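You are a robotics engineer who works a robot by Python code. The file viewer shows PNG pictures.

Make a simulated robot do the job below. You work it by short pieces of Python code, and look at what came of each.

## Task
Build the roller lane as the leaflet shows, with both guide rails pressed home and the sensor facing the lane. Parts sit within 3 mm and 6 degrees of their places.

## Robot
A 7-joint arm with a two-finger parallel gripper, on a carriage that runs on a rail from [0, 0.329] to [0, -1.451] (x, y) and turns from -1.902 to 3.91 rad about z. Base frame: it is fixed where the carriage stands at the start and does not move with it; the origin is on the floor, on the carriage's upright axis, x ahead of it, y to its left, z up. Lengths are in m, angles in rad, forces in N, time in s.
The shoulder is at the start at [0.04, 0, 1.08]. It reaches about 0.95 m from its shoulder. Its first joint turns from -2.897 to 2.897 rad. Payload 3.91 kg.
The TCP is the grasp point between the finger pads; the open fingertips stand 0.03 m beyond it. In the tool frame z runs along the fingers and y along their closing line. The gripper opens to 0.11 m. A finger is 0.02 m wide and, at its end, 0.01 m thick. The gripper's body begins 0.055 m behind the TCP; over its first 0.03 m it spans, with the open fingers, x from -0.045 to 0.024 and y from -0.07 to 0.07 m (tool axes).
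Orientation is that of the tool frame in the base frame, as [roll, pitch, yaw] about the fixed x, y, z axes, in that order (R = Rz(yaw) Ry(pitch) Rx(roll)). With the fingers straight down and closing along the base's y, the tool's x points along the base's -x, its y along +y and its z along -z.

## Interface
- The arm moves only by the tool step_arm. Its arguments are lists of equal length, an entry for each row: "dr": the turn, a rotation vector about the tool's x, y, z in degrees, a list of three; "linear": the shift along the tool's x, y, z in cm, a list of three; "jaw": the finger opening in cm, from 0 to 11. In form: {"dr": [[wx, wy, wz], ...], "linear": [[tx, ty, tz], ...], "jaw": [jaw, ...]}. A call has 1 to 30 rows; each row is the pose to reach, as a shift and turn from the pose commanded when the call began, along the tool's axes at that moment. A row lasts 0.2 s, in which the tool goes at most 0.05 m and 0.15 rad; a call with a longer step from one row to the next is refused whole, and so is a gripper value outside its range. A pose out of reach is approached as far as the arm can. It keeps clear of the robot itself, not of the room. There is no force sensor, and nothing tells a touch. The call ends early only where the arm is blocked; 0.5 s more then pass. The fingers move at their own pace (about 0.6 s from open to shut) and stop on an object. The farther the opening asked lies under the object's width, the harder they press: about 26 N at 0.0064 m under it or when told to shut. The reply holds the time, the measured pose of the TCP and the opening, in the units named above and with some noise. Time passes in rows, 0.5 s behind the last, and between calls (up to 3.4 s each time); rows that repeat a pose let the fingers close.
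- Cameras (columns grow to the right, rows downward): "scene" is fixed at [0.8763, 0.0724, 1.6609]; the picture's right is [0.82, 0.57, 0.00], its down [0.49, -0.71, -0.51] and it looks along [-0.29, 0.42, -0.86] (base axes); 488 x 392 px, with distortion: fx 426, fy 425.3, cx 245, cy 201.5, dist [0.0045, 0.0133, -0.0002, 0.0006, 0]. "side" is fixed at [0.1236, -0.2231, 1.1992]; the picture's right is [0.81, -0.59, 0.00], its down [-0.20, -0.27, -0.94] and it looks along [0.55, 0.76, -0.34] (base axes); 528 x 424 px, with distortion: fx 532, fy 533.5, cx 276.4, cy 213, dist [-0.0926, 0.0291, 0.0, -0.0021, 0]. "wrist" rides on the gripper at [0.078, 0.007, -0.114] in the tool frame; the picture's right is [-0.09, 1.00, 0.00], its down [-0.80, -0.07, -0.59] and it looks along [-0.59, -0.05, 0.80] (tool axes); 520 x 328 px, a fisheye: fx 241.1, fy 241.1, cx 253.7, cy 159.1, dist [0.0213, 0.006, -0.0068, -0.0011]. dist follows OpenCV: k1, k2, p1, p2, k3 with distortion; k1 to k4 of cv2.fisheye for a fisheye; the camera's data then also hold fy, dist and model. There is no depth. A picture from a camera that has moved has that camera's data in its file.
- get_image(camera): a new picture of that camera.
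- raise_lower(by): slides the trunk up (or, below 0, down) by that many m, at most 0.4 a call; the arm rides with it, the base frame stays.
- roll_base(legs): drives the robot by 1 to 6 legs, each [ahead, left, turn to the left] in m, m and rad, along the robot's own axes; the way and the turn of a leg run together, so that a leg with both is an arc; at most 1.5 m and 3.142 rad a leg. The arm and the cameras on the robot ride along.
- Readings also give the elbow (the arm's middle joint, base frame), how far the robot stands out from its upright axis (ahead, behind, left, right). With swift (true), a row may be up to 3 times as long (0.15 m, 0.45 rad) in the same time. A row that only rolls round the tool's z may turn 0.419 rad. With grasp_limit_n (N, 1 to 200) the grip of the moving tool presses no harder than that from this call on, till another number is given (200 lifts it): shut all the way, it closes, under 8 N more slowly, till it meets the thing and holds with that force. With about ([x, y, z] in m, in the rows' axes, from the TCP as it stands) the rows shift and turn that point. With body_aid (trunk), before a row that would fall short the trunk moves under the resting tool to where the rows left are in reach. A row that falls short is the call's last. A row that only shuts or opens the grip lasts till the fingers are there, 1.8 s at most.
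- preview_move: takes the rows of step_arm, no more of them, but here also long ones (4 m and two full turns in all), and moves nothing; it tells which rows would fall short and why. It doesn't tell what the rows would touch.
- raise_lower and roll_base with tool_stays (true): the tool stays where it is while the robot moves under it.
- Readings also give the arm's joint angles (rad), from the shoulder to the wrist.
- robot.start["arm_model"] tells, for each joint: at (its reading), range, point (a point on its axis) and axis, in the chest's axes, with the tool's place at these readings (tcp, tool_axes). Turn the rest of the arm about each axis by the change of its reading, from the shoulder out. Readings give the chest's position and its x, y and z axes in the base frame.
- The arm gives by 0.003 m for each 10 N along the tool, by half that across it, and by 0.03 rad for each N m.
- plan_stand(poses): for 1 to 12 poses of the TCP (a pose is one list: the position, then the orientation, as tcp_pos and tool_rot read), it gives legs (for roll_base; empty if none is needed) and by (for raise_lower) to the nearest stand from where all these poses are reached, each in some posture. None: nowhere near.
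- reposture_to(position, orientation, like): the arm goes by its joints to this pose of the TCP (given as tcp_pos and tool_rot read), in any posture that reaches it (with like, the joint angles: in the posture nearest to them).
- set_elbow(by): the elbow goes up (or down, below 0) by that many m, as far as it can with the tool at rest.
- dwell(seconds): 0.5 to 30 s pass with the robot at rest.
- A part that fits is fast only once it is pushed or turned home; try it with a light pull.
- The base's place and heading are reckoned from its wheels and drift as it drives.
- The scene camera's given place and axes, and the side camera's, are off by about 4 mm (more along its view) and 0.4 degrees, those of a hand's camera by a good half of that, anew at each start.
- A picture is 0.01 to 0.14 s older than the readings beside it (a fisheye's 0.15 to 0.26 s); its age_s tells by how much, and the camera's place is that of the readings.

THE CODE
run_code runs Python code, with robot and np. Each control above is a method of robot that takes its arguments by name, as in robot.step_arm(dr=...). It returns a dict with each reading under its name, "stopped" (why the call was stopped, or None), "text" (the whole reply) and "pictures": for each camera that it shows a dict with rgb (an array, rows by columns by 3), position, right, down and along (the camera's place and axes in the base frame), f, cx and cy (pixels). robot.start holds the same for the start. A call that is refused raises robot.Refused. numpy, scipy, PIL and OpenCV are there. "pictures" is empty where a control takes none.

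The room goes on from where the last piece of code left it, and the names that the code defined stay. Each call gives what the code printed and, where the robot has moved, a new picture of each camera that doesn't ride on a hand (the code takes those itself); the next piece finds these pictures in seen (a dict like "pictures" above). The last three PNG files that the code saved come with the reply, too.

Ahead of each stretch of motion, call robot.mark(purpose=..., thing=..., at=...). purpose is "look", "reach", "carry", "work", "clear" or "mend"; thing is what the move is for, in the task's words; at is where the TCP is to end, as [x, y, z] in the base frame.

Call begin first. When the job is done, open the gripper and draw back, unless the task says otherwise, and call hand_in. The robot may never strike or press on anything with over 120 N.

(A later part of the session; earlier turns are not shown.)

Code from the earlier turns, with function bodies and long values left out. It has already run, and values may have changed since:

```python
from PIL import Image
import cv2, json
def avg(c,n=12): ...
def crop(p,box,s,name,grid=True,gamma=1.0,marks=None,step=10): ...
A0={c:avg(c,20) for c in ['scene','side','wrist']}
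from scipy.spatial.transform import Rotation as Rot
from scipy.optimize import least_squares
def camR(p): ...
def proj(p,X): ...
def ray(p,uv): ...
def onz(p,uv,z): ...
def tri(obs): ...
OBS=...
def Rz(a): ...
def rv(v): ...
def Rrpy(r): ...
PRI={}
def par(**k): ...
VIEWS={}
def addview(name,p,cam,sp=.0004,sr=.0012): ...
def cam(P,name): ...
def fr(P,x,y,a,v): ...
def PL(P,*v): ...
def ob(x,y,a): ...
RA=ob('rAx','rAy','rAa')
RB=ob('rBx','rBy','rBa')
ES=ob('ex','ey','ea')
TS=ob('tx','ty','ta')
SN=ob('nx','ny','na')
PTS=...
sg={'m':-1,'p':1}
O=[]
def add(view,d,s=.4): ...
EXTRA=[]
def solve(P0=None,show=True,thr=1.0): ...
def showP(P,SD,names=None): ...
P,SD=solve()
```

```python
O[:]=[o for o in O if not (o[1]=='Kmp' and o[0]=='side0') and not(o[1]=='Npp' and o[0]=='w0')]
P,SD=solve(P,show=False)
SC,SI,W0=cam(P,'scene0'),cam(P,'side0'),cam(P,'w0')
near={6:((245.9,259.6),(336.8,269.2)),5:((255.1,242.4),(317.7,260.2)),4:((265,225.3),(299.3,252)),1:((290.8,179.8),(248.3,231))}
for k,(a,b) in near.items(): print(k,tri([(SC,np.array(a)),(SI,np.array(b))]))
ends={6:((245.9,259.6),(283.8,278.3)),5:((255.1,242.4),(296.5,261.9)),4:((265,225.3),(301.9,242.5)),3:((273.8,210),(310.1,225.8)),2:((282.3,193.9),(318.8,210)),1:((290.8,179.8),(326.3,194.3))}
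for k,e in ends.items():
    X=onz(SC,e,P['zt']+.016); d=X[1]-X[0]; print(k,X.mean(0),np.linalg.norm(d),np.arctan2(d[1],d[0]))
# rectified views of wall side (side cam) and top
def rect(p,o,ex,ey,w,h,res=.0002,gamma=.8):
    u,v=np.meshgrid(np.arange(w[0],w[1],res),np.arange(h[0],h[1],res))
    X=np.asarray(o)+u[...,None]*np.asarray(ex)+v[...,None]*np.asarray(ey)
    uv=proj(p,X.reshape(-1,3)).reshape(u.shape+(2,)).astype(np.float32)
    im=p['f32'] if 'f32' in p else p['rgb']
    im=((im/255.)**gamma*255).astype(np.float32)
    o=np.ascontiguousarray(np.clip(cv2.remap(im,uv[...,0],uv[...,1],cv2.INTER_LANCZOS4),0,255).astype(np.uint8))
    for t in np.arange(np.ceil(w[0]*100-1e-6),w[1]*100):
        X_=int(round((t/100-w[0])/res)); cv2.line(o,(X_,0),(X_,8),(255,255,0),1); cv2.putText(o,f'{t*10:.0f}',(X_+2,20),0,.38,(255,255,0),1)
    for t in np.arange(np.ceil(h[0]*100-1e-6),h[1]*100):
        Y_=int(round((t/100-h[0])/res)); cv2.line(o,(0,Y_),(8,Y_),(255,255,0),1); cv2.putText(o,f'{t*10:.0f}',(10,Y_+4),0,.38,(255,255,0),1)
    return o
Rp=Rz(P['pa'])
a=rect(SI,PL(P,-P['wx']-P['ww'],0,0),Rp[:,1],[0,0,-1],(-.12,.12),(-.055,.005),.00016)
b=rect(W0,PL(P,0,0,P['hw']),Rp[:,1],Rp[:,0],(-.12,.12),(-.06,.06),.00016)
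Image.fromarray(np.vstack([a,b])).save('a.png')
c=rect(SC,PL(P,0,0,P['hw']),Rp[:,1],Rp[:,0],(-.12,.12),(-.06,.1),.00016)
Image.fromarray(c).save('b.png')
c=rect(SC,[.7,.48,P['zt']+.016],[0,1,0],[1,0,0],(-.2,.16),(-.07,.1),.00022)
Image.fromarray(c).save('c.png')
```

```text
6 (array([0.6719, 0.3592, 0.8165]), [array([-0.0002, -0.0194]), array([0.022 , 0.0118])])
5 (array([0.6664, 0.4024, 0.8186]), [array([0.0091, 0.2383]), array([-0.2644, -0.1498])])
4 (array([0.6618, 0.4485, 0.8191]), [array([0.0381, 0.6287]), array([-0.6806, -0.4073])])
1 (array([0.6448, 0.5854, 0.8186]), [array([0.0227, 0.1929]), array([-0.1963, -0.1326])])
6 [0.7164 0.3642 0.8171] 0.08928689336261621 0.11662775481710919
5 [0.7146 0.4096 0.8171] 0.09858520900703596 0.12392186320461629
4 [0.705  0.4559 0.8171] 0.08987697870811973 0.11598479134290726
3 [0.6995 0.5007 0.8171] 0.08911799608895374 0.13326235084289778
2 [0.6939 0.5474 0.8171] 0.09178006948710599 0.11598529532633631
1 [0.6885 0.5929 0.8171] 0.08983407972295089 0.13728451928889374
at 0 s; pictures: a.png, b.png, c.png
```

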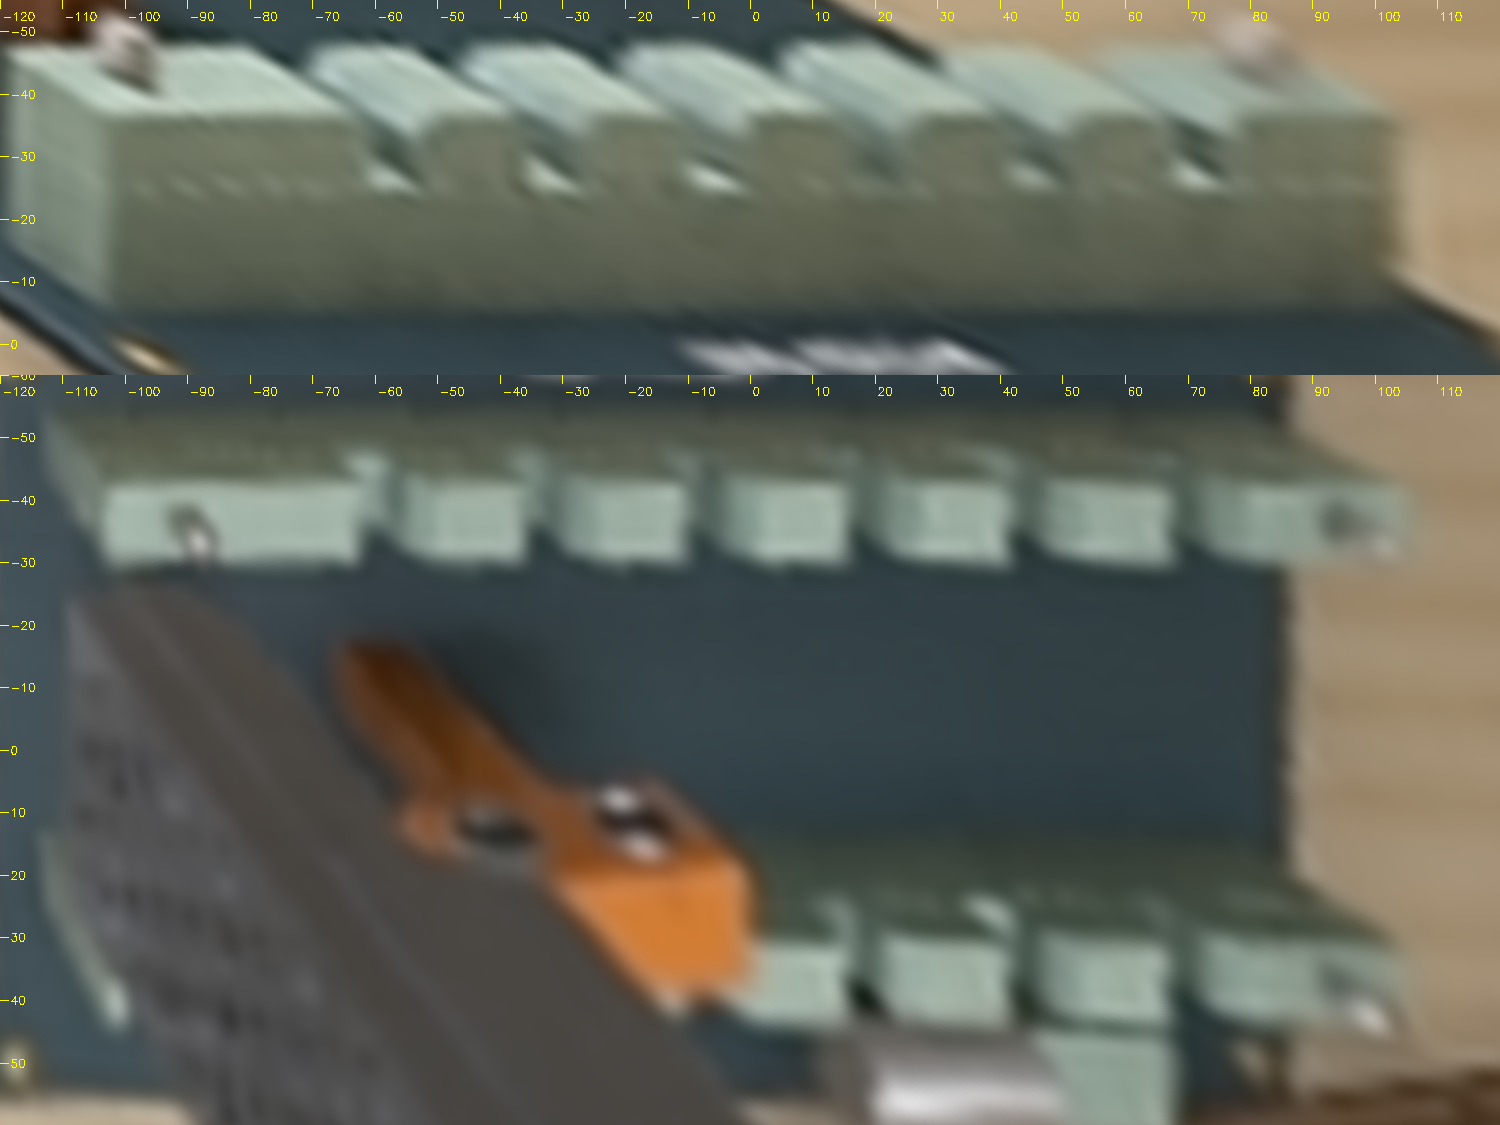

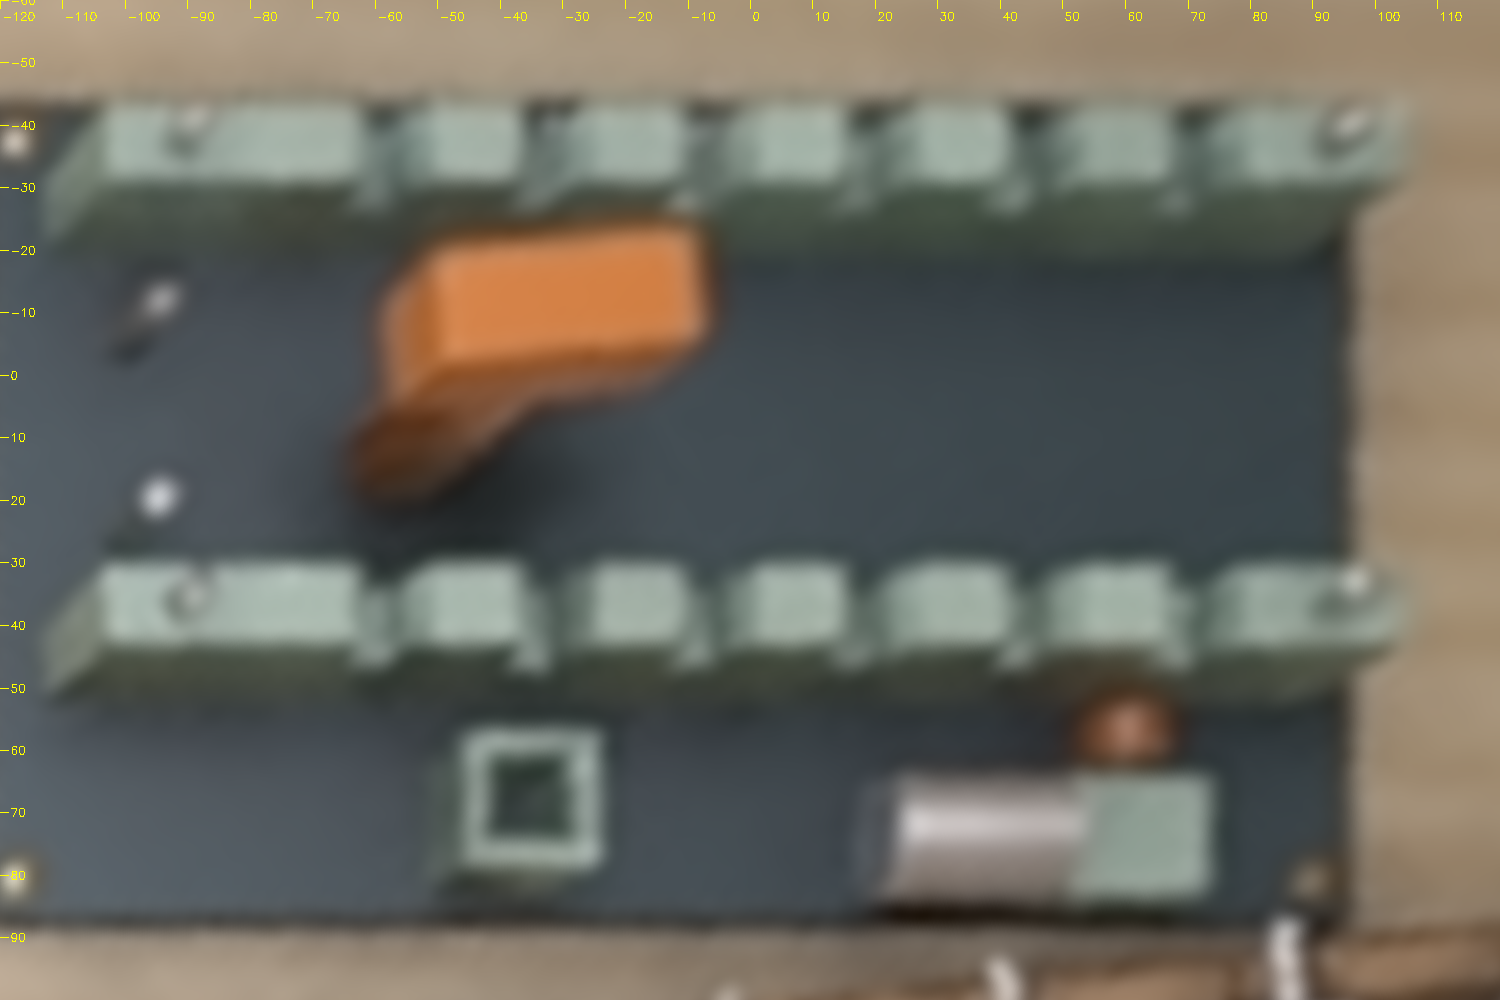

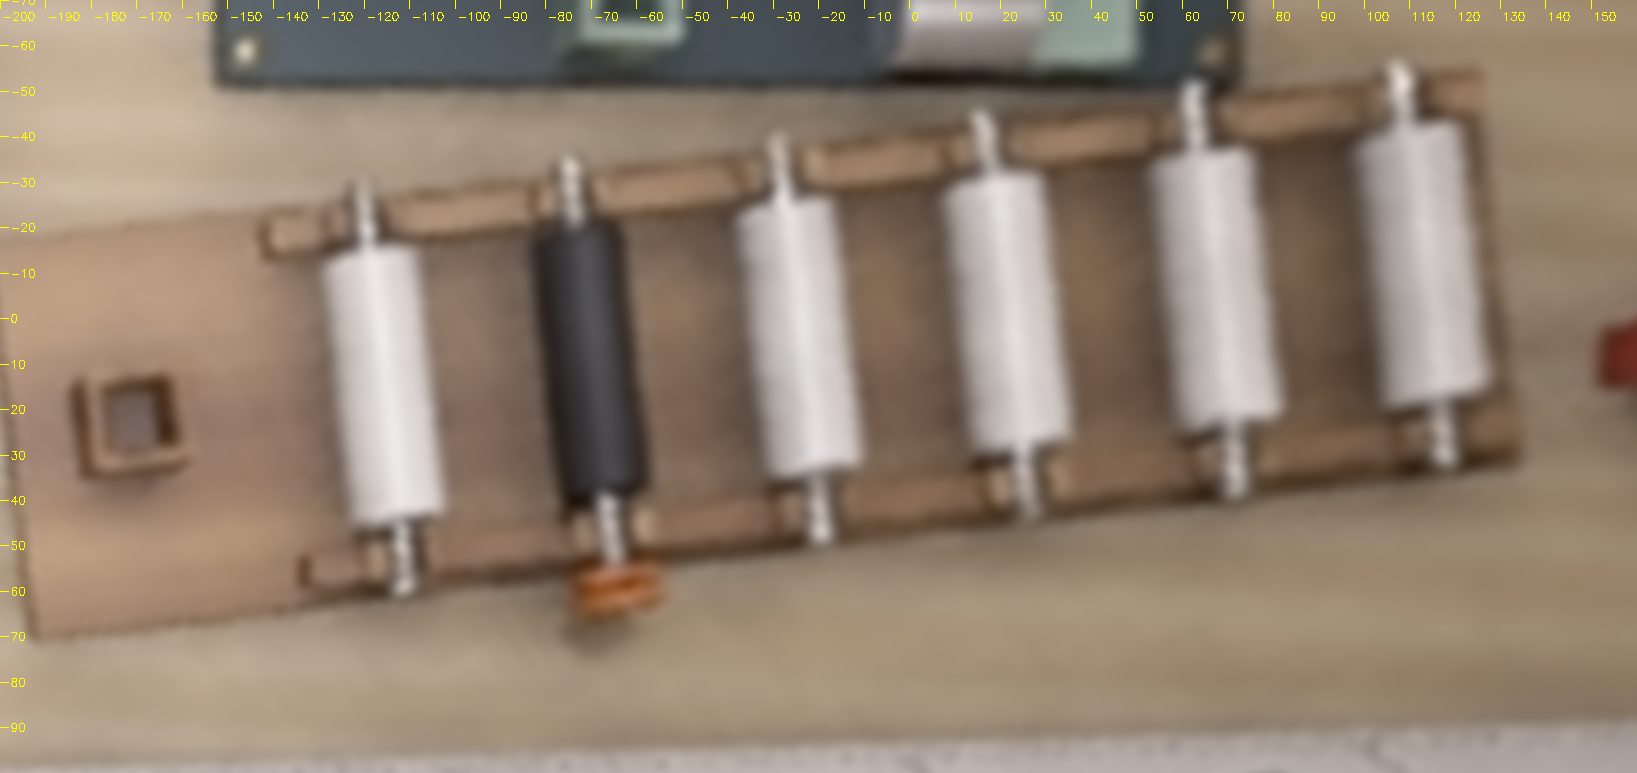

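```python
S0=robot.start
def toolpose(r): return np.array(r['tcp_pos'],float),Rrpy(r['tool_rot'])
def fbox(T,g,s,z0=-.0,z1=.03,hx=.01,th=.01):
    t,R=T; L=[]
    c=lambda x,y,z:t+R@np.array([x,s*(g/2+y),z])
    L.append([c(-hx,0,z1),c(hx,0,z1),c(hx,th,z1),c(-hx,th,z1),c(-hx,0,z1)])
    for x in(-hx,hx):
        for y in(0,th): L.append([c(x,y,z1),c(x,y,z0)])
    return L
T0=toolpose(S0)
def fm(p,T,g): return [proj(p,l) for s in(-1,1) for l in fbox(T,g,s)]
a=crop(A0['side'],(228,75,345,195),7,None,gamma=.7); b=crop(A0['side'],(228,75,345,195),7,None,gamma=.7,marks=fm(SI,T0,.11))
Image.fromarray(np.hstack([a,b])).save('a.png')
a=crop(A0['scene'],(10,130,125,245),7,None,gamma=.6); b=crop(A0['scene'],(10,130,125,245),7,None,gamma=.6,marks=fm(SC,T0,.11))
Image.fromarray(np.hstack([a,b])).save('b.png')
a=crop(A0['wrist'],(110,95,410,205),5.4,None,gamma=.55); b=crop(A0['wrist'],(110,95,410,205),5.4,None,gamma=.55,marks=fm(W0,T0,.11))
Image.fromarray(np.vstack([a,b])).save('c.png')
print(T0[1].T@(A0['wrist']['position']-T0[0]), T0[1].T@camR(A0['wrist']))
for i in range(4): 
    p=robot.get_image(camera='wrist')['pictures']['wrist']; print(p['position'],p['along'],p['right'])
```

```text
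[ 0.0767  0.0056 -0.1164] [[-0.087  -0.8014 -0.5917]
 [ 0.9962 -0.0697 -0.0522]
 [ 0.0006 -0.594   0.8045]]
[0.3687 0.2157 1.1993] [ 0.5925 -0.0519 -0.8039] [0.0875 0.9961 0.0001]
[0.3687 0.2157 1.1993] [ 0.5925 -0.0519 -0.8039] [0.0875 0.9961 0.0001]
[0.3687 0.2157 1.1993] [ 0.5925 -0.0519 -0.8039] [0.0875 0.9961 0.0001]
[0.3687 0.2157 1.1993] [ 0.5925 -0.0519 -0.8039] [0.0875 0.9961 0.0001]
at 0 s; pictures: a.png, b.png, c.png
```

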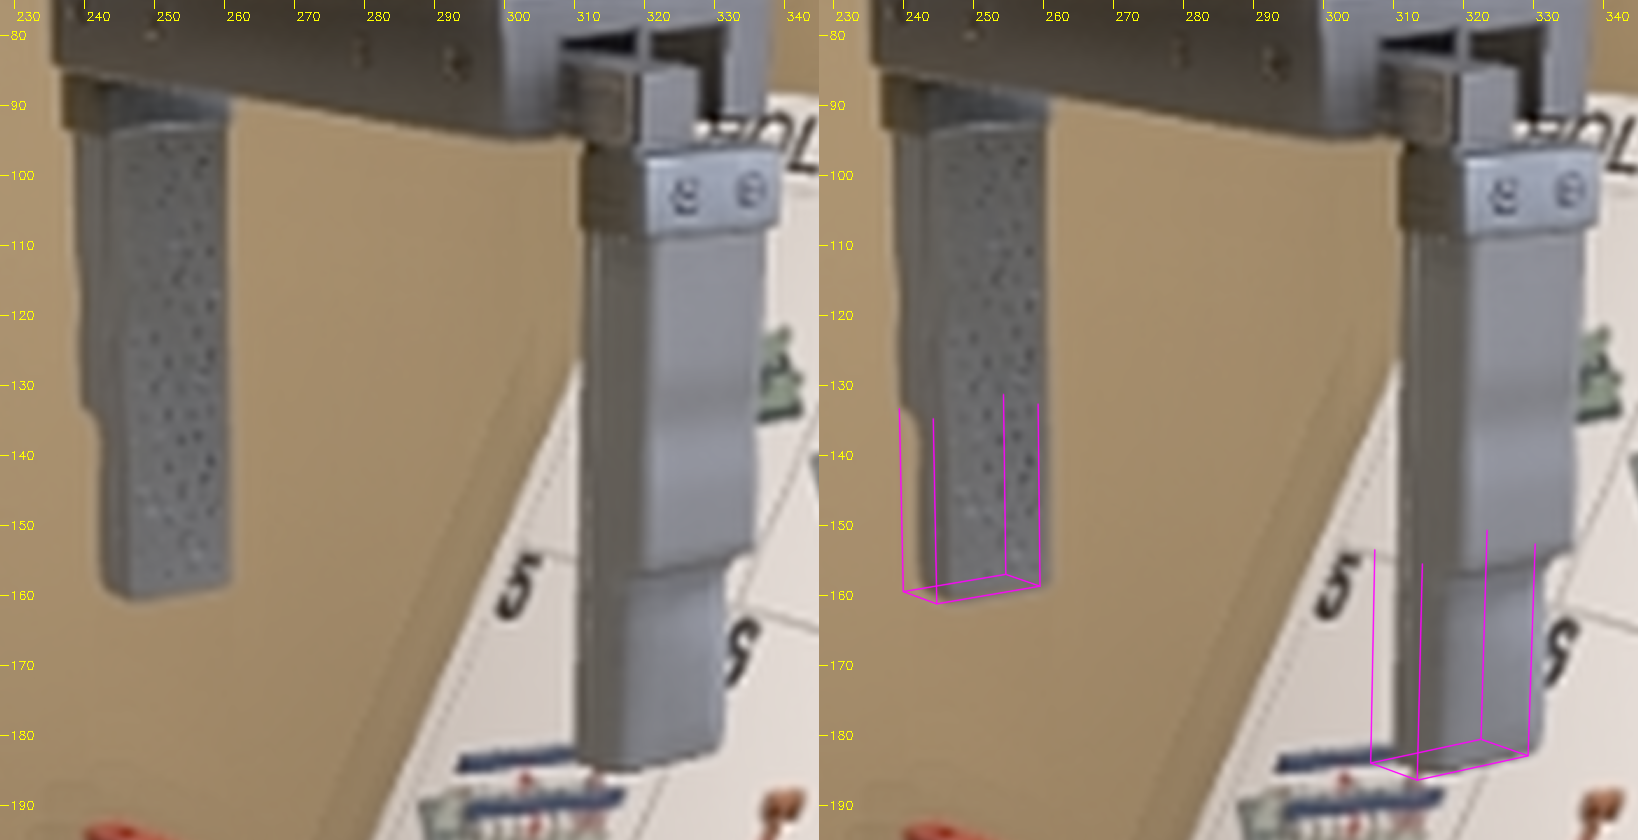

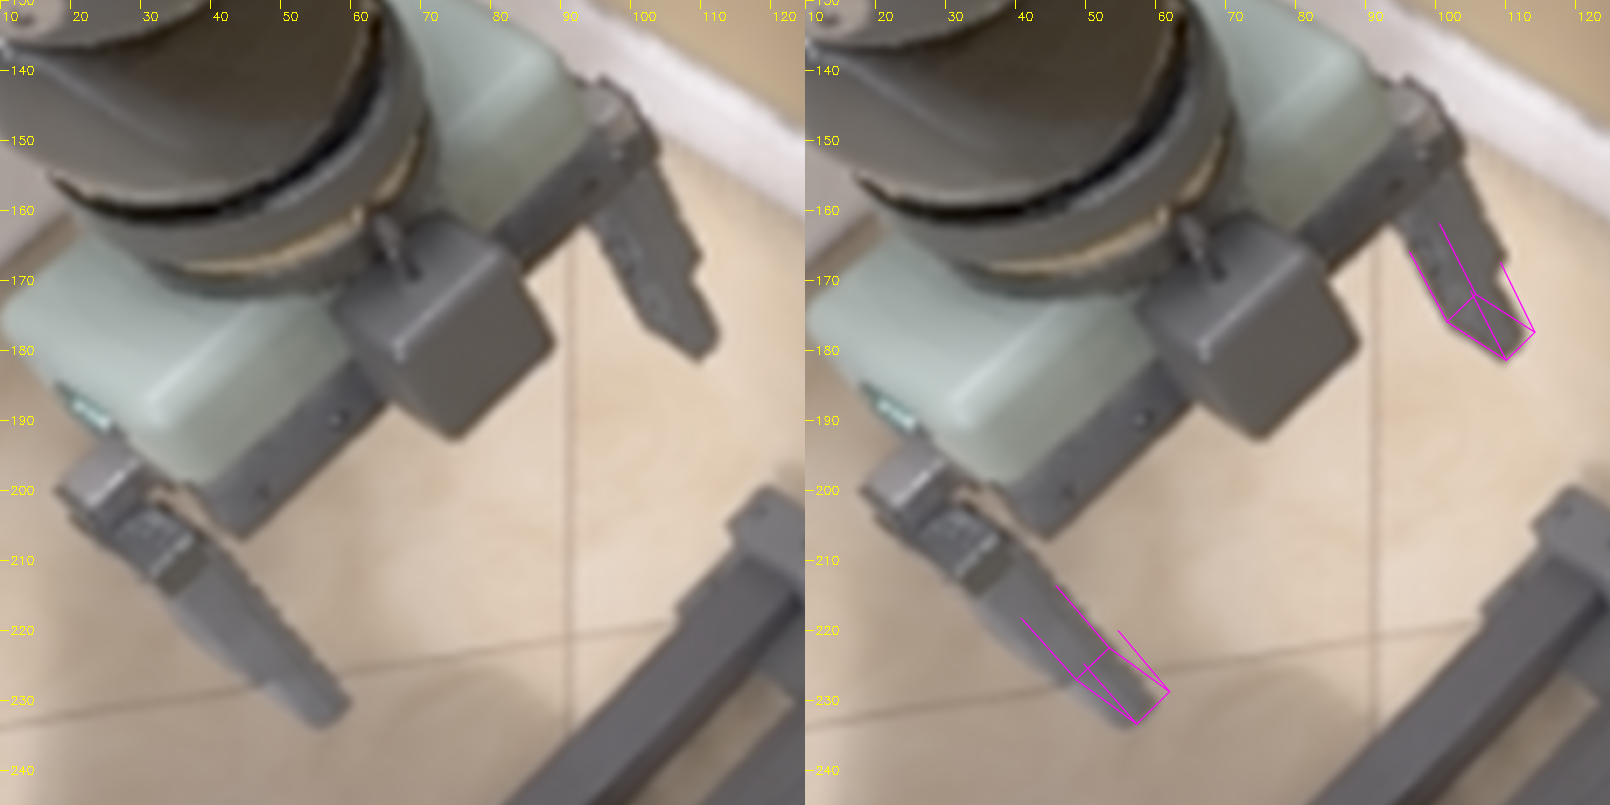

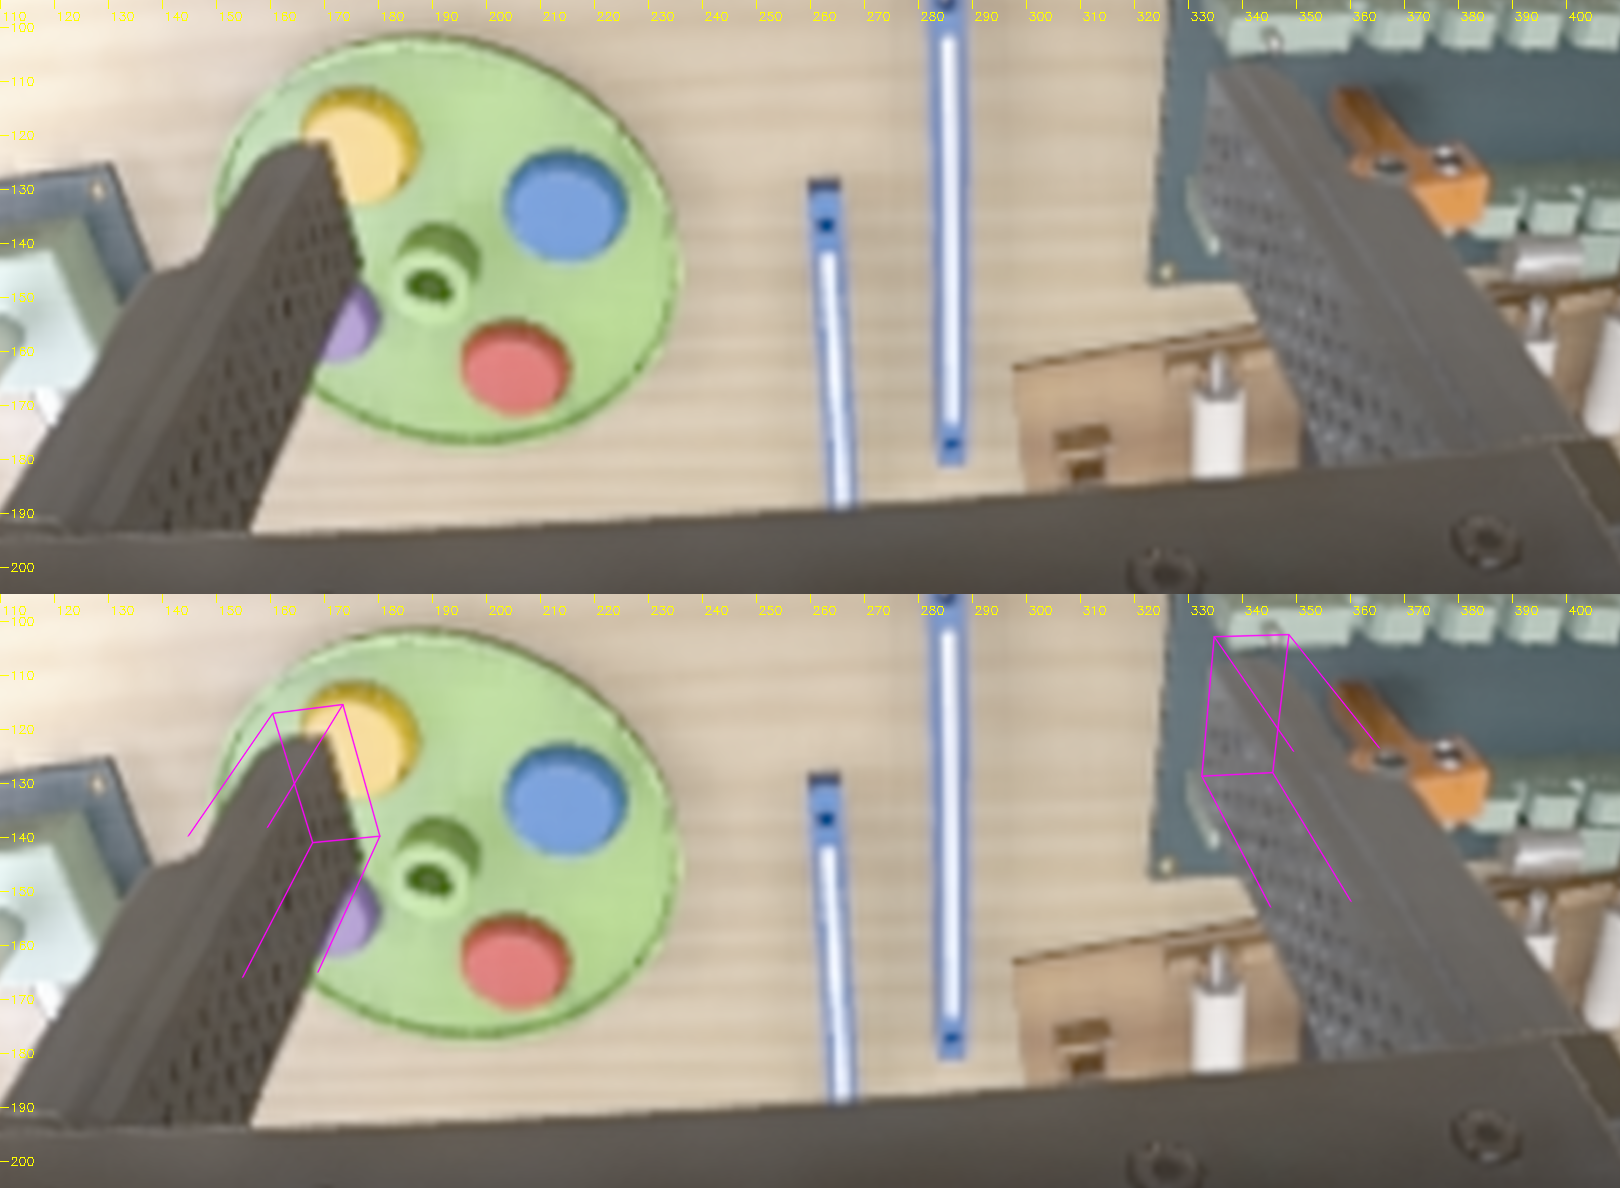

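```python
par(fg=(0,.0007),ftz=(.03,.0005),fhx=(.01,.0003))
TP={}
def addtool(name,T,g):
    TP[name]=(T,g)
    for i in range(3): PRI[f'w9{name}_d{i}']=(0,.0004)
    for s in 'mp':
        for a in 'mp':
            for io,y in(('i',0),('o',.0093)):
                def F(P,s=s,a=a,y=y):
                    t,R=TP[name][0]
                    return t+[P[f'w9{name}_d{i}'] for i in range(3)]+R@np.array([sg[a]*(P['fhx']-(.0005 if y else 0)),sg[s]*(TP[name][1]/2+P['fg']+y),P['ftz']-(.0007 if y else 0)])
                PTS[f'F{name}{s}{a}{io}']=F
addtool('0',T0,.11)
add('w0',{'F0mpi':(170.5,120.8),'F0mmi':(177.3,145),'F0ppi':(334,107.8),'F0pmi':(332,132.5)},.6)
add('side0',{'F0ppi':(246.3,161.0),'F0pmi':(261.0,158.5),'F0mpi':(310.2,184),'F0mmo':(331.2,182.2),'F0ppo':(242.3,159.2)},.6)
add('scene0',{'F0pmi':(109.7,182),'F0ppi':(101.8,176.3),'F0mmi':(60.4,230.2),'F0mmo':(56,234.2),'F0pmo':(113,178)},.6)
P,SD=solve(P); showP(P,SD)

# ---- motion helpers
RD=np.diag([-1.,1,-1])
def Rx(a): return rv([a,0,0])
def Rt(yaw=0,tilt=0): return Rz(yaw)@Rx(tilt)@RD
CMD={'t':np.array([.4456,.2099,1.0831]),'R':RD.copy(),'j':.11}
LOG=[]
def plan(wps,tip=.03,acc=.45,vdef=.2,wmax=.62):
    # wps: dict(p=position of the point 'tip' along the fingers, R, j, v (speed limit on the way there), b (blend radius))
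    off=np.array([0,0,tip])
    ps=[CMD['t']+CMD['R']@off];Rs=[CMD['R']];js=[CMD['j']];vs=[];bs=[0]
    for w in wps:
        ps.append(np.array(w['p'],float));Rs.append(w.get('R',Rs[-1]));js.append(w.get('j',js[-1]));vs.append(w.get('v',vdef));bs.append(w.get('b',0))
    n=len(wps); L=[max(np.linalg.norm(ps[i+1]-ps[i]),1e-5) for i in range(n)]
    def lin(i,u):
        d=Rot.from_matrix(Rs[i].T@Rs[i+1]).as_rotvec()
        return ps[i]+(ps[i+1]-ps[i])*u, Rs[i]@rv(d*u), js[i]+(js[i+1]-js[i])*u
    fi=[0]+[min(bs[i]/L[i-1],.5) for i in range(1,n)]+[0]; fo=[0]+[min(bs[i]/L[i],.5) for i in range(1,n)]+[0]
    D=[]
    for i in range(n):
        for u in np.linspace(fo[i],1-fi[i+1],40,endpoint=(i==n-1)): D.append(lin(i,u)+(vs[i],))
        if i<n-1 and bs[i+1]>0:
            for u in np.linspace(0,1,30,endpoint=False):
                a=lin(i,1-fi[i+1]*(1-u)); b=lin(i+1,fo[i+1]*u)
                D.append((a[0]*(1-u)+b[0]*u,a[1]@rv(Rot.from_matrix(a[1].T@b[1]).as_rotvec()*u),a[2]*(1-u)+b[2]*u,max(vs[i],vs[i+1])))
    tc=np.array([d[0]-d[1]@off for d in D])
    dl=np.linalg.norm(np.diff(tc,axis=0),axis=1); da=np.array([np.linalg.norm(Rot.from_matrix(D[i][1].T@D[i+1][1]).as_rotvec()) for i in range(len(D)-1)])
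    ds=np.maximum(np.maximum(dl,da*vdef/wmax),1e-7)
    v=np.array([d[3] for d in D],float); v[0]=v[-1]=0
    for i in range(1,len(v)): v[i]=min(v[i],np.sqrt(v[i-1]**2+2*acc*ds[i-1]))
    for i in range(len(v)-2,-1,-1): v[i]=min(v[i],np.sqrt(v[i+1]**2+2*acc*.6*ds[i]))
    t=np.r_[0,np.cumsum(2*ds/(v[1:]+v[:-1]))]
    N=max(1,int(np.ceil(t[-1]/.2-.05))); rows=[]
    for k in range(1,N+1):
        x=np.interp(t[-1]*k/N,t,np.arange(len(t))); i=min(int(x),len(t)-2);u=x-i
        R=D[i][1]@rv(Rot.from_matrix(D[i][1].T@D[i+1][1]).as_rotvec()*u)
        rows.append((tc[i]*(1-u)+tc[i+1]*u,R,D[i][2]*(1-u)+D[i+1][2]*u))
    return rows
def rows2args(rows,jstep=True):
    t0,R0=CMD['t'],CMD['R']
    return dict(dr=[np.degrees(Rot.from_matrix(R0.T@r[1]).as_rotvec()).tolist() for r in rows],linear=[(R0.T@(r[0]-t0)*100).tolist() for r in rows],jaw=[float(np.clip(r[2]*100,0,11)) for r in rows])
LAST={}
def run(rows,**kw):
    global LAST
    assert len(rows)<=30,len(rows)
    r=robot.step_arm(**rows2args(rows),**kw)
    CMD.update(t=rows[-1][0].copy(),R=rows[-1][1].copy(),j=rows[-1][2]); LAST=r
    t,R=toolpose(r); e=t-CMD['t']; er=Rot.from_matrix(R@CMD['R'].T).as_rotvec()
    LOG.append((dict(CMD),r))
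    print(f"rows {len(rows)} t={r['time_s']} stopped={r['stopped']} tcp={t} err(mm)={np.round(e*1000,1)} rot err(mrad)={np.round(er*1000,1)} grip={r['grip_width']} q={r['joint angles']} chest={r['chest position']}")
    if r['stopped']: print(r['text'])
    return r
def go(wps,tip=.03,extra=(),jaw=None,**kw):
    rows=plan(wps,tip)
    if jaw is not None: rows=[(a,b,jaw) for a,b,c in rows]
    for j in extra: rows.append((rows[-1][0],rows[-1][1],j))
    return run(rows,**kw)
def prev(poses):
    r=robot.preview_move(**rows2args([(np.array(p)-R@[0,0,.03],R,.05) for p,R in poses])); print(r['text'])
zt=P['zt']
prev([([.57,.40,zt+.11],Rt(.07)),([.57,.40,zt+.06],Rt(.07)),([.722,.31,zt+.06],Rt(.1)),([.715,.41,zt+.013],Rt(.12)),([.566,.518,zt+.024],Rt(0)),([.69,.593,zt+.013],Rt(.12)),([.566,.49,zt+.024],Rt(0,.62)),([.566,.39,zt+.024],Rt(0,.62)),([.706,.67,zt+.04],Rt(0)),([.566,.354,zt+.04],Rt(-np.pi/2)),([.616,.256,zt+.003],Rt(0)),([.60,.445,zt+.04],Rt(-np.pi/2))])
```

```text
rms 0.22675327819470215 []
scene_t0=-0.9±2.7; scene_r0=0.5±2.6; scene_t1=-1.1±2.3; scene_r1=-6.8±3.2; scene_t2=0.5±4.0; scene_r2=3.5±2.4; side_t0=-2.5±1.4; side_r0=-0.6±1.5; side_t1=0.9±1.1; side_r1=2.1±2.3; side_t2=-1.0±3.2; side_r2=0.4±1.5; wrist_t0=2.1±0.7; wrist_r0=-4.6±2.2; wrist_t1=-3.1±0.7; wrist_r1=0.2±2.3; wrist_t2=1.7±1.2; wrist_r2=0.8±2.1; zt=800.9±1.8; px=564.9±1.1; py=446.8±1.6; pa=-1.0±2.7; hp=5.4±0.5; wx=36.9±0.3; ww=6.0±0.2; hw=36.8±0.5; wl=103.0±0.7; pl=91.7±0.5; hpin=45.4±0.6; qx=15.9±0.4; qy=-90.6±0.8; hq=27.3±0.7; sx=64.1±0.6; sy=-29.2±0.7; so=10.7±0.3; hs=23.1±0.7; scx0=-51.0±0.5; scx1=71.6±0.7; scy=107.6±0.7; hsc=5.6±0.5; rAx=614.1±1.2; rAy=257.7±0.8; rAa=-1.9±3.0; rBx=693.3±1.6; rBy=213.4±0.8; rBa=-11.0±3.0; rl=103.4±0.6; rw=5.9±0.2; rh=13.0±0.3; ex=704.4±2.0; ey=671.7±3.0; ea=1578.7±14.2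; eh=55.5±0.7; el=28.7±0.6; ew=6.5±0.4; tx=720.4±1.8; ty=311.3±1.1; ta=96.6±22.7; to=10.6±0.3; th=18.5±0.6; nx=568.4±1.1; ny=400.6±1.4; na=78.5±14.9; nh=77.8±0.7; nl=20.2±0.4; nw=8.6±0.3; nhh=19.8±0.7; fg=0.7±0.4; ftz=29.9±0.5; fhx=9.8±0.2
would fall short: row 3, 4, 5, 6, 7, 9, 10 (row 3: the arm is stretched; short by 0.006 m and 0.0 rad; another posture of the arm reaches the last pose; with body_aid the robot looks for a place from which the rows are in reach)
at 0 s; pictures: scene, side
```

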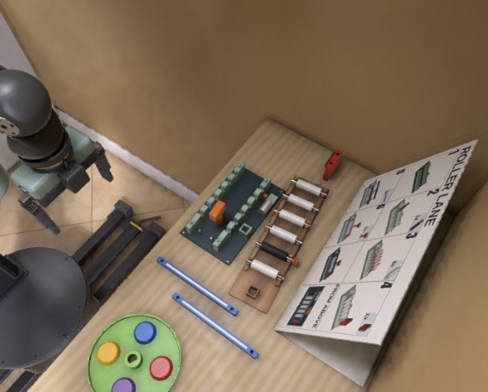

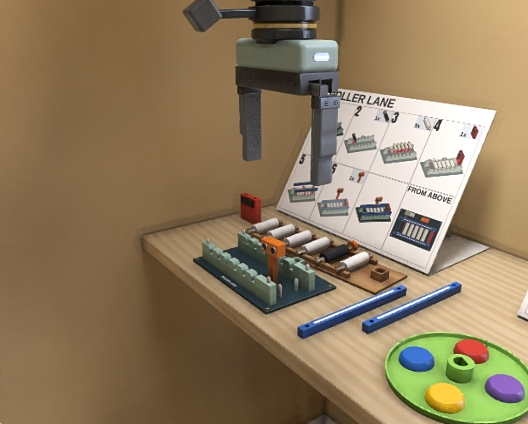

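```python
def pose6(p,R): return list(np.array(p)-R@[0,0,.03])+list(Rot.from_matrix(R).as_euler('xyz'))
JOB=[([.57,.40,zt+.11],Rt(.07)),([.722,.31,zt+.06],Rt(.1)),([.715,.41,zt+.013],Rt(.12)),([.566,.518,zt+.024],Rt(0)),([.69,.593,zt+.013],Rt(.12)),([.566,.49,zt+.024],Rt(0,.62)),([.566,.39,zt+.024],Rt(0,.62)),([.566,.354,zt+.04],Rt(-np.pi/2)),([.693,.213,zt+.003],Rt(0)),([.53,.445,zt+.04],Rt(-np.pi/2))]
print(robot.plan_stand(poses=[pose6(*j) for j in JOB]))
print(robot.plan_stand(poses=[pose6(*j) for j in JOB+[([.704,.672,zt+.04],Rt(0))]]))
print(robot.plan_stand(poses=[pose6(*j) for j in JOB+[([.704,.672,zt+.04],rv([0,-.3,0])@RD)]]))
AM=robot.start['arm_model']
def fk(q,chest=(0,0,0),Rc=np.eye(3)):
    R=np.eye(3);t=np.zeros(3);pts=[]
    for i in range(7):
        p=np.array(AM['point'][i]);a=np.array(AM['axis'][i]);a=a/np.linalg.norm(a)
        pts.append(R@p+t)
        Ri=rv(a*(q[i]-AM['at'][i])); t=t+R@(p-Ri@p); R=R@Ri
    return chest+Rc@(R@np.array(AM['tcp'])+t),Rc@R@np.array(AM['tool_axes']).T,[chest+Rc@p for p in pts]
for q4 in(0.035,.2,.4,.6,.8,1.0):
    q=np.array(AM['at']);q[3]=q4;_,_,pts=fk(q);print(q4,np.linalg.norm(pts[5]-pts[1]))
for h in(0,.3,.45):
    sh=np.array([.04*np.cos(h),.329+.04*np.sin(h)])
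    print(h,[round(np.linalg.norm(np.array(p)-sh),3) for p in[(.704,.672),(.687,.594),(.693,.213),(.72,.31),(.53,.445)]])
```

```text
{'stopped': None, 'text': 'legs: [[0.0001, 0.3331, 0.0]]\nby: 0.0', 'legs': [[0.0001, 0.3331, 0.0]], 'by': 0.0, 'pictures': {}}
{'stopped': None, 'text': 'legs: None\nby: None', 'legs': None, 'by': None, 'pictures': {}}
{'stopped': None, 'text': 'legs: [[0.0001, 0.3331, 0.0]]\nby: 0.0', 'legs': [[0.0001, 0.3331, 0.0]], 'by': 0.0, 'pictures': {}}
0.035 0.7411592525136225
0.2 0.743809665514593
0.4 0.7402446228741387
0.6 0.7292886834335452
0.8 0.7110515633043851
1.0 0.6857159295295151
0 [np.float64(0.747), np.float64(0.699), np.float64(0.663), np.float64(0.68), np.float64(0.504)]
0.3 [np.float64(0.744), np.float64(0.696), np.float64(0.667), np.float64(0.682), np.float64(0.503)]
0.45 [np.float64(0.743), np.float64(0.696), np.float64(0.67), np.float64(0.685), np.float64(0.504)]
at 0 s; pictures: scene, side
```

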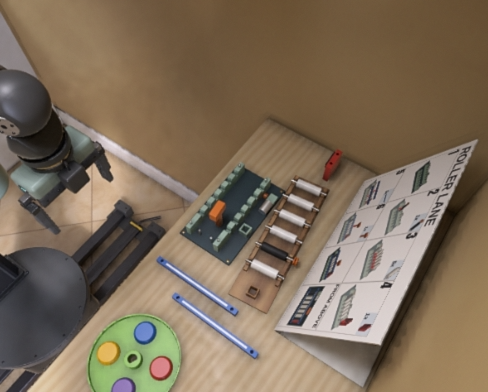

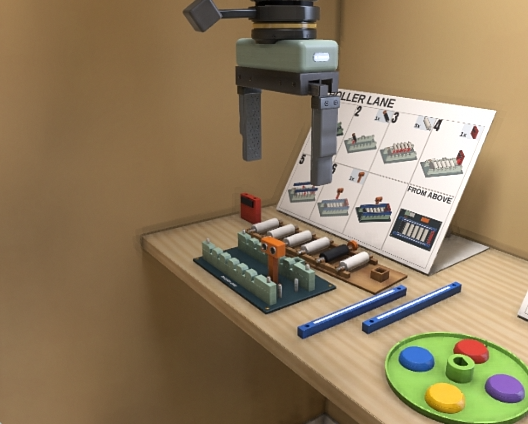

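```python
print('wall',onz(SC,[(268.5,117.5),(377,174)],zt))
robot.mark(purpose='reach',thing='sensor',at=[0.4455,0.535,1.083])
r=robot.roll_base(legs=[[0,0.325,0]]); print(r['text']); LAST=r
def snap(name,cams=('scene','side','wrist'),n=10):
    out={}
    for c in cams:
        out[c]=avg(c,n)
    SN_[name]=dict(pics=out,r=LAST,cmd=dict(CMD)); return out
SN_={}
A1=snap('1')
T1=toolpose(r); print(T1[1].T@(A1['wrist']['position']-T1[0]), T1[1].T@camR(A1['wrist']))
crop(A1['wrist'],(0,0,520,328),3,'a.png',step=20)
```

```text
wall [[0.4872 0.7316 0.8009]
 [0.8033 0.7295 0.8009]]
time_s: 2.4
tcp_pos: [0.4446, 0.5405, 1.0832]
tool_rot: [3.141, 0.001, -3.14]
grip_width: 0.1102
joint angles: [-0.387, 0.243, 0.105, 1.868, -0.03, 1.033, 0.504]
elbow: [0.1578, 0.3816, 1.4394]
trunk travel left (down, up): [-0.525, 0.065]
robot x, y, heading: [0.0006, 0.3297, 0.004]
stands out: [0.501, 0.209, 0.28, 1.993]
chest position: [0.0002, 0.3301, 1.0792]
chest axes: [[1.0, 0.0011, 0.0], [-0.0011, 1.0, -0.0001], [0.0, 0.0001, 1.0]]
[ 0.0764  0.0071 -0.115 ] [[-0.0873 -0.8014 -0.5918]
 [ 0.9962 -0.0697 -0.0526]
 [ 0.0009 -0.5941  0.8044]]
at 2 s; pictures: scene, side, a.png
```

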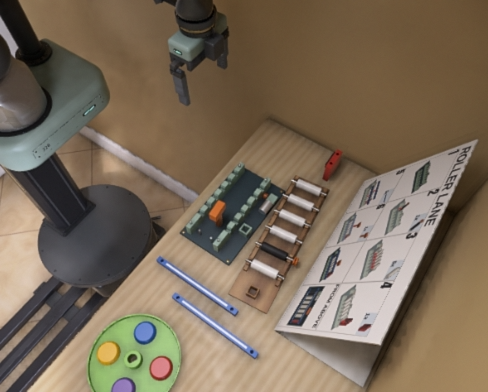

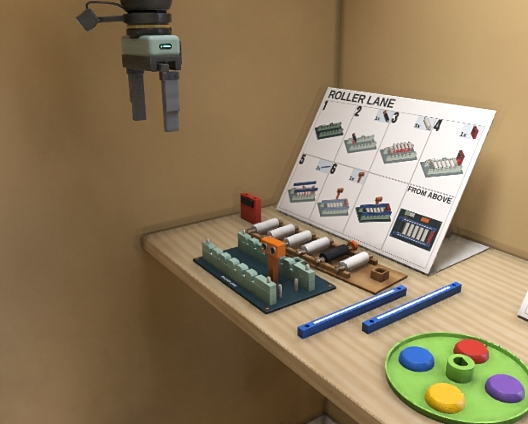

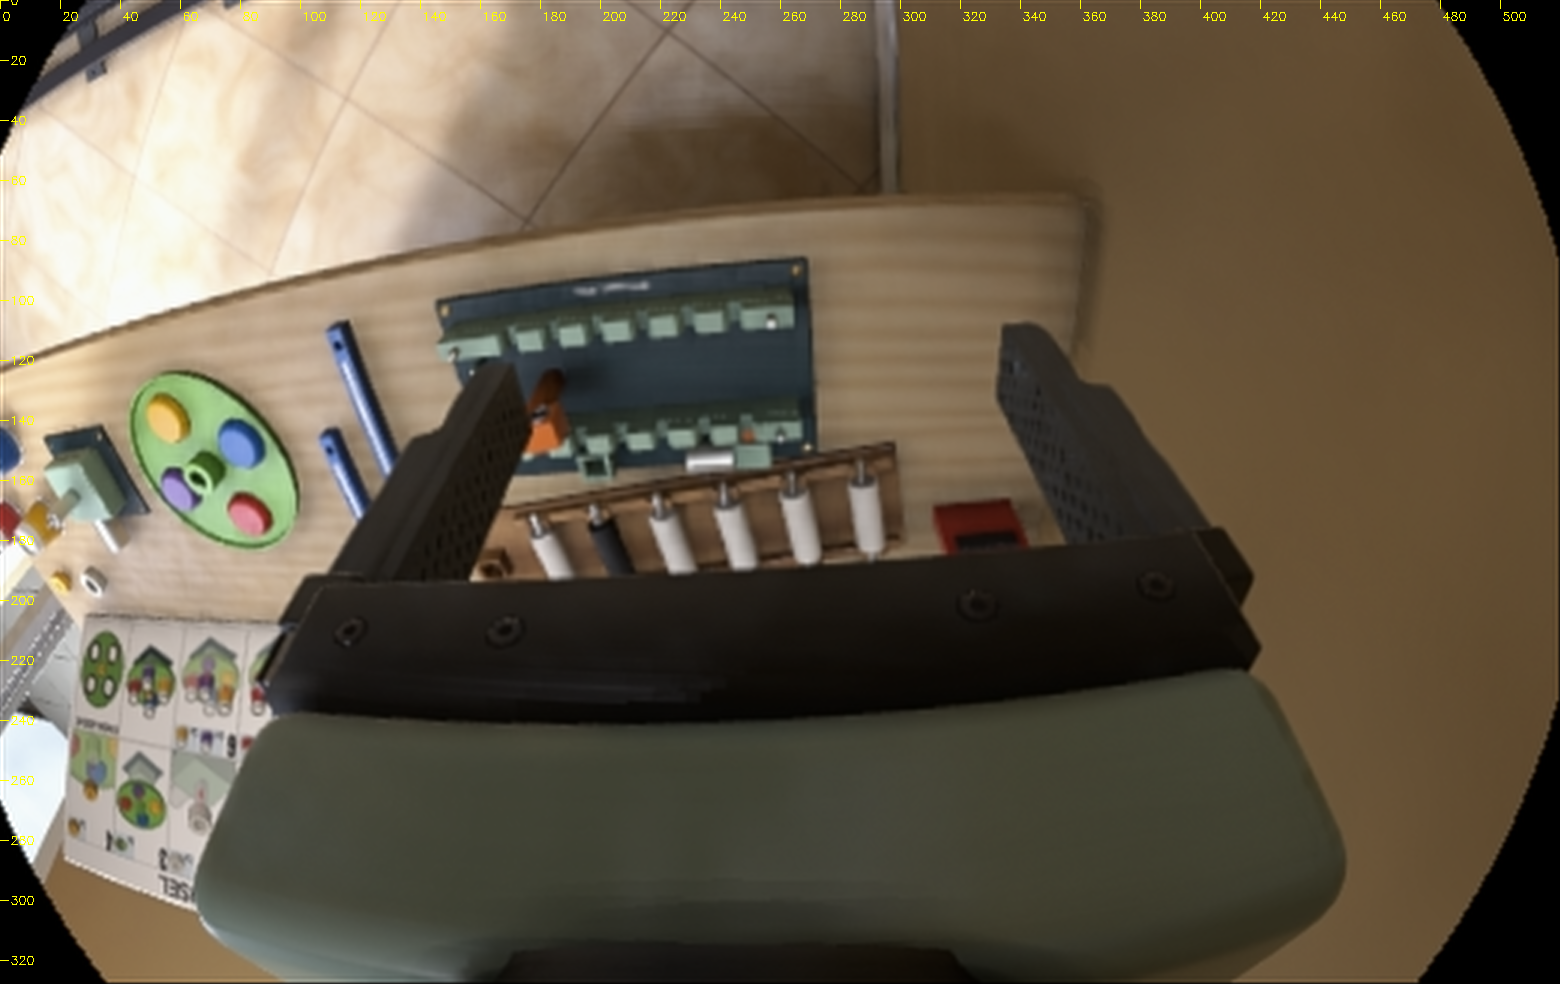

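```python
print(A0['wrist']['position'],A1['wrist']['position']); print(A0['wrist']['along'],A1['wrist']['along'],A0['wrist']['right'],A1['wrist']['right'])
x=robot.get_image(camera='wrist'); print(x['text'],x['taken'])
crop(A1['wrist'],(135,75,305,200),9,'a.png',gamma=.8)
crop(A1['side'],(105,40,205,140),10,'b.png',gamma=.7)
crop(A1['scene'],(155,15,245,115),10,'c.png',gamma=.6)
```

```text
[0.3687 0.2157 1.1993] [0.3681 0.5474 1.1981]
[ 0.5925 -0.0519 -0.8039] [ 0.5926 -0.0512 -0.8038] [0.0875 0.9961 0.0001] [ 0.0857  0.9963 -0.0003]
taken
at 2 s; pictures: a.png, b.png, c.png
```

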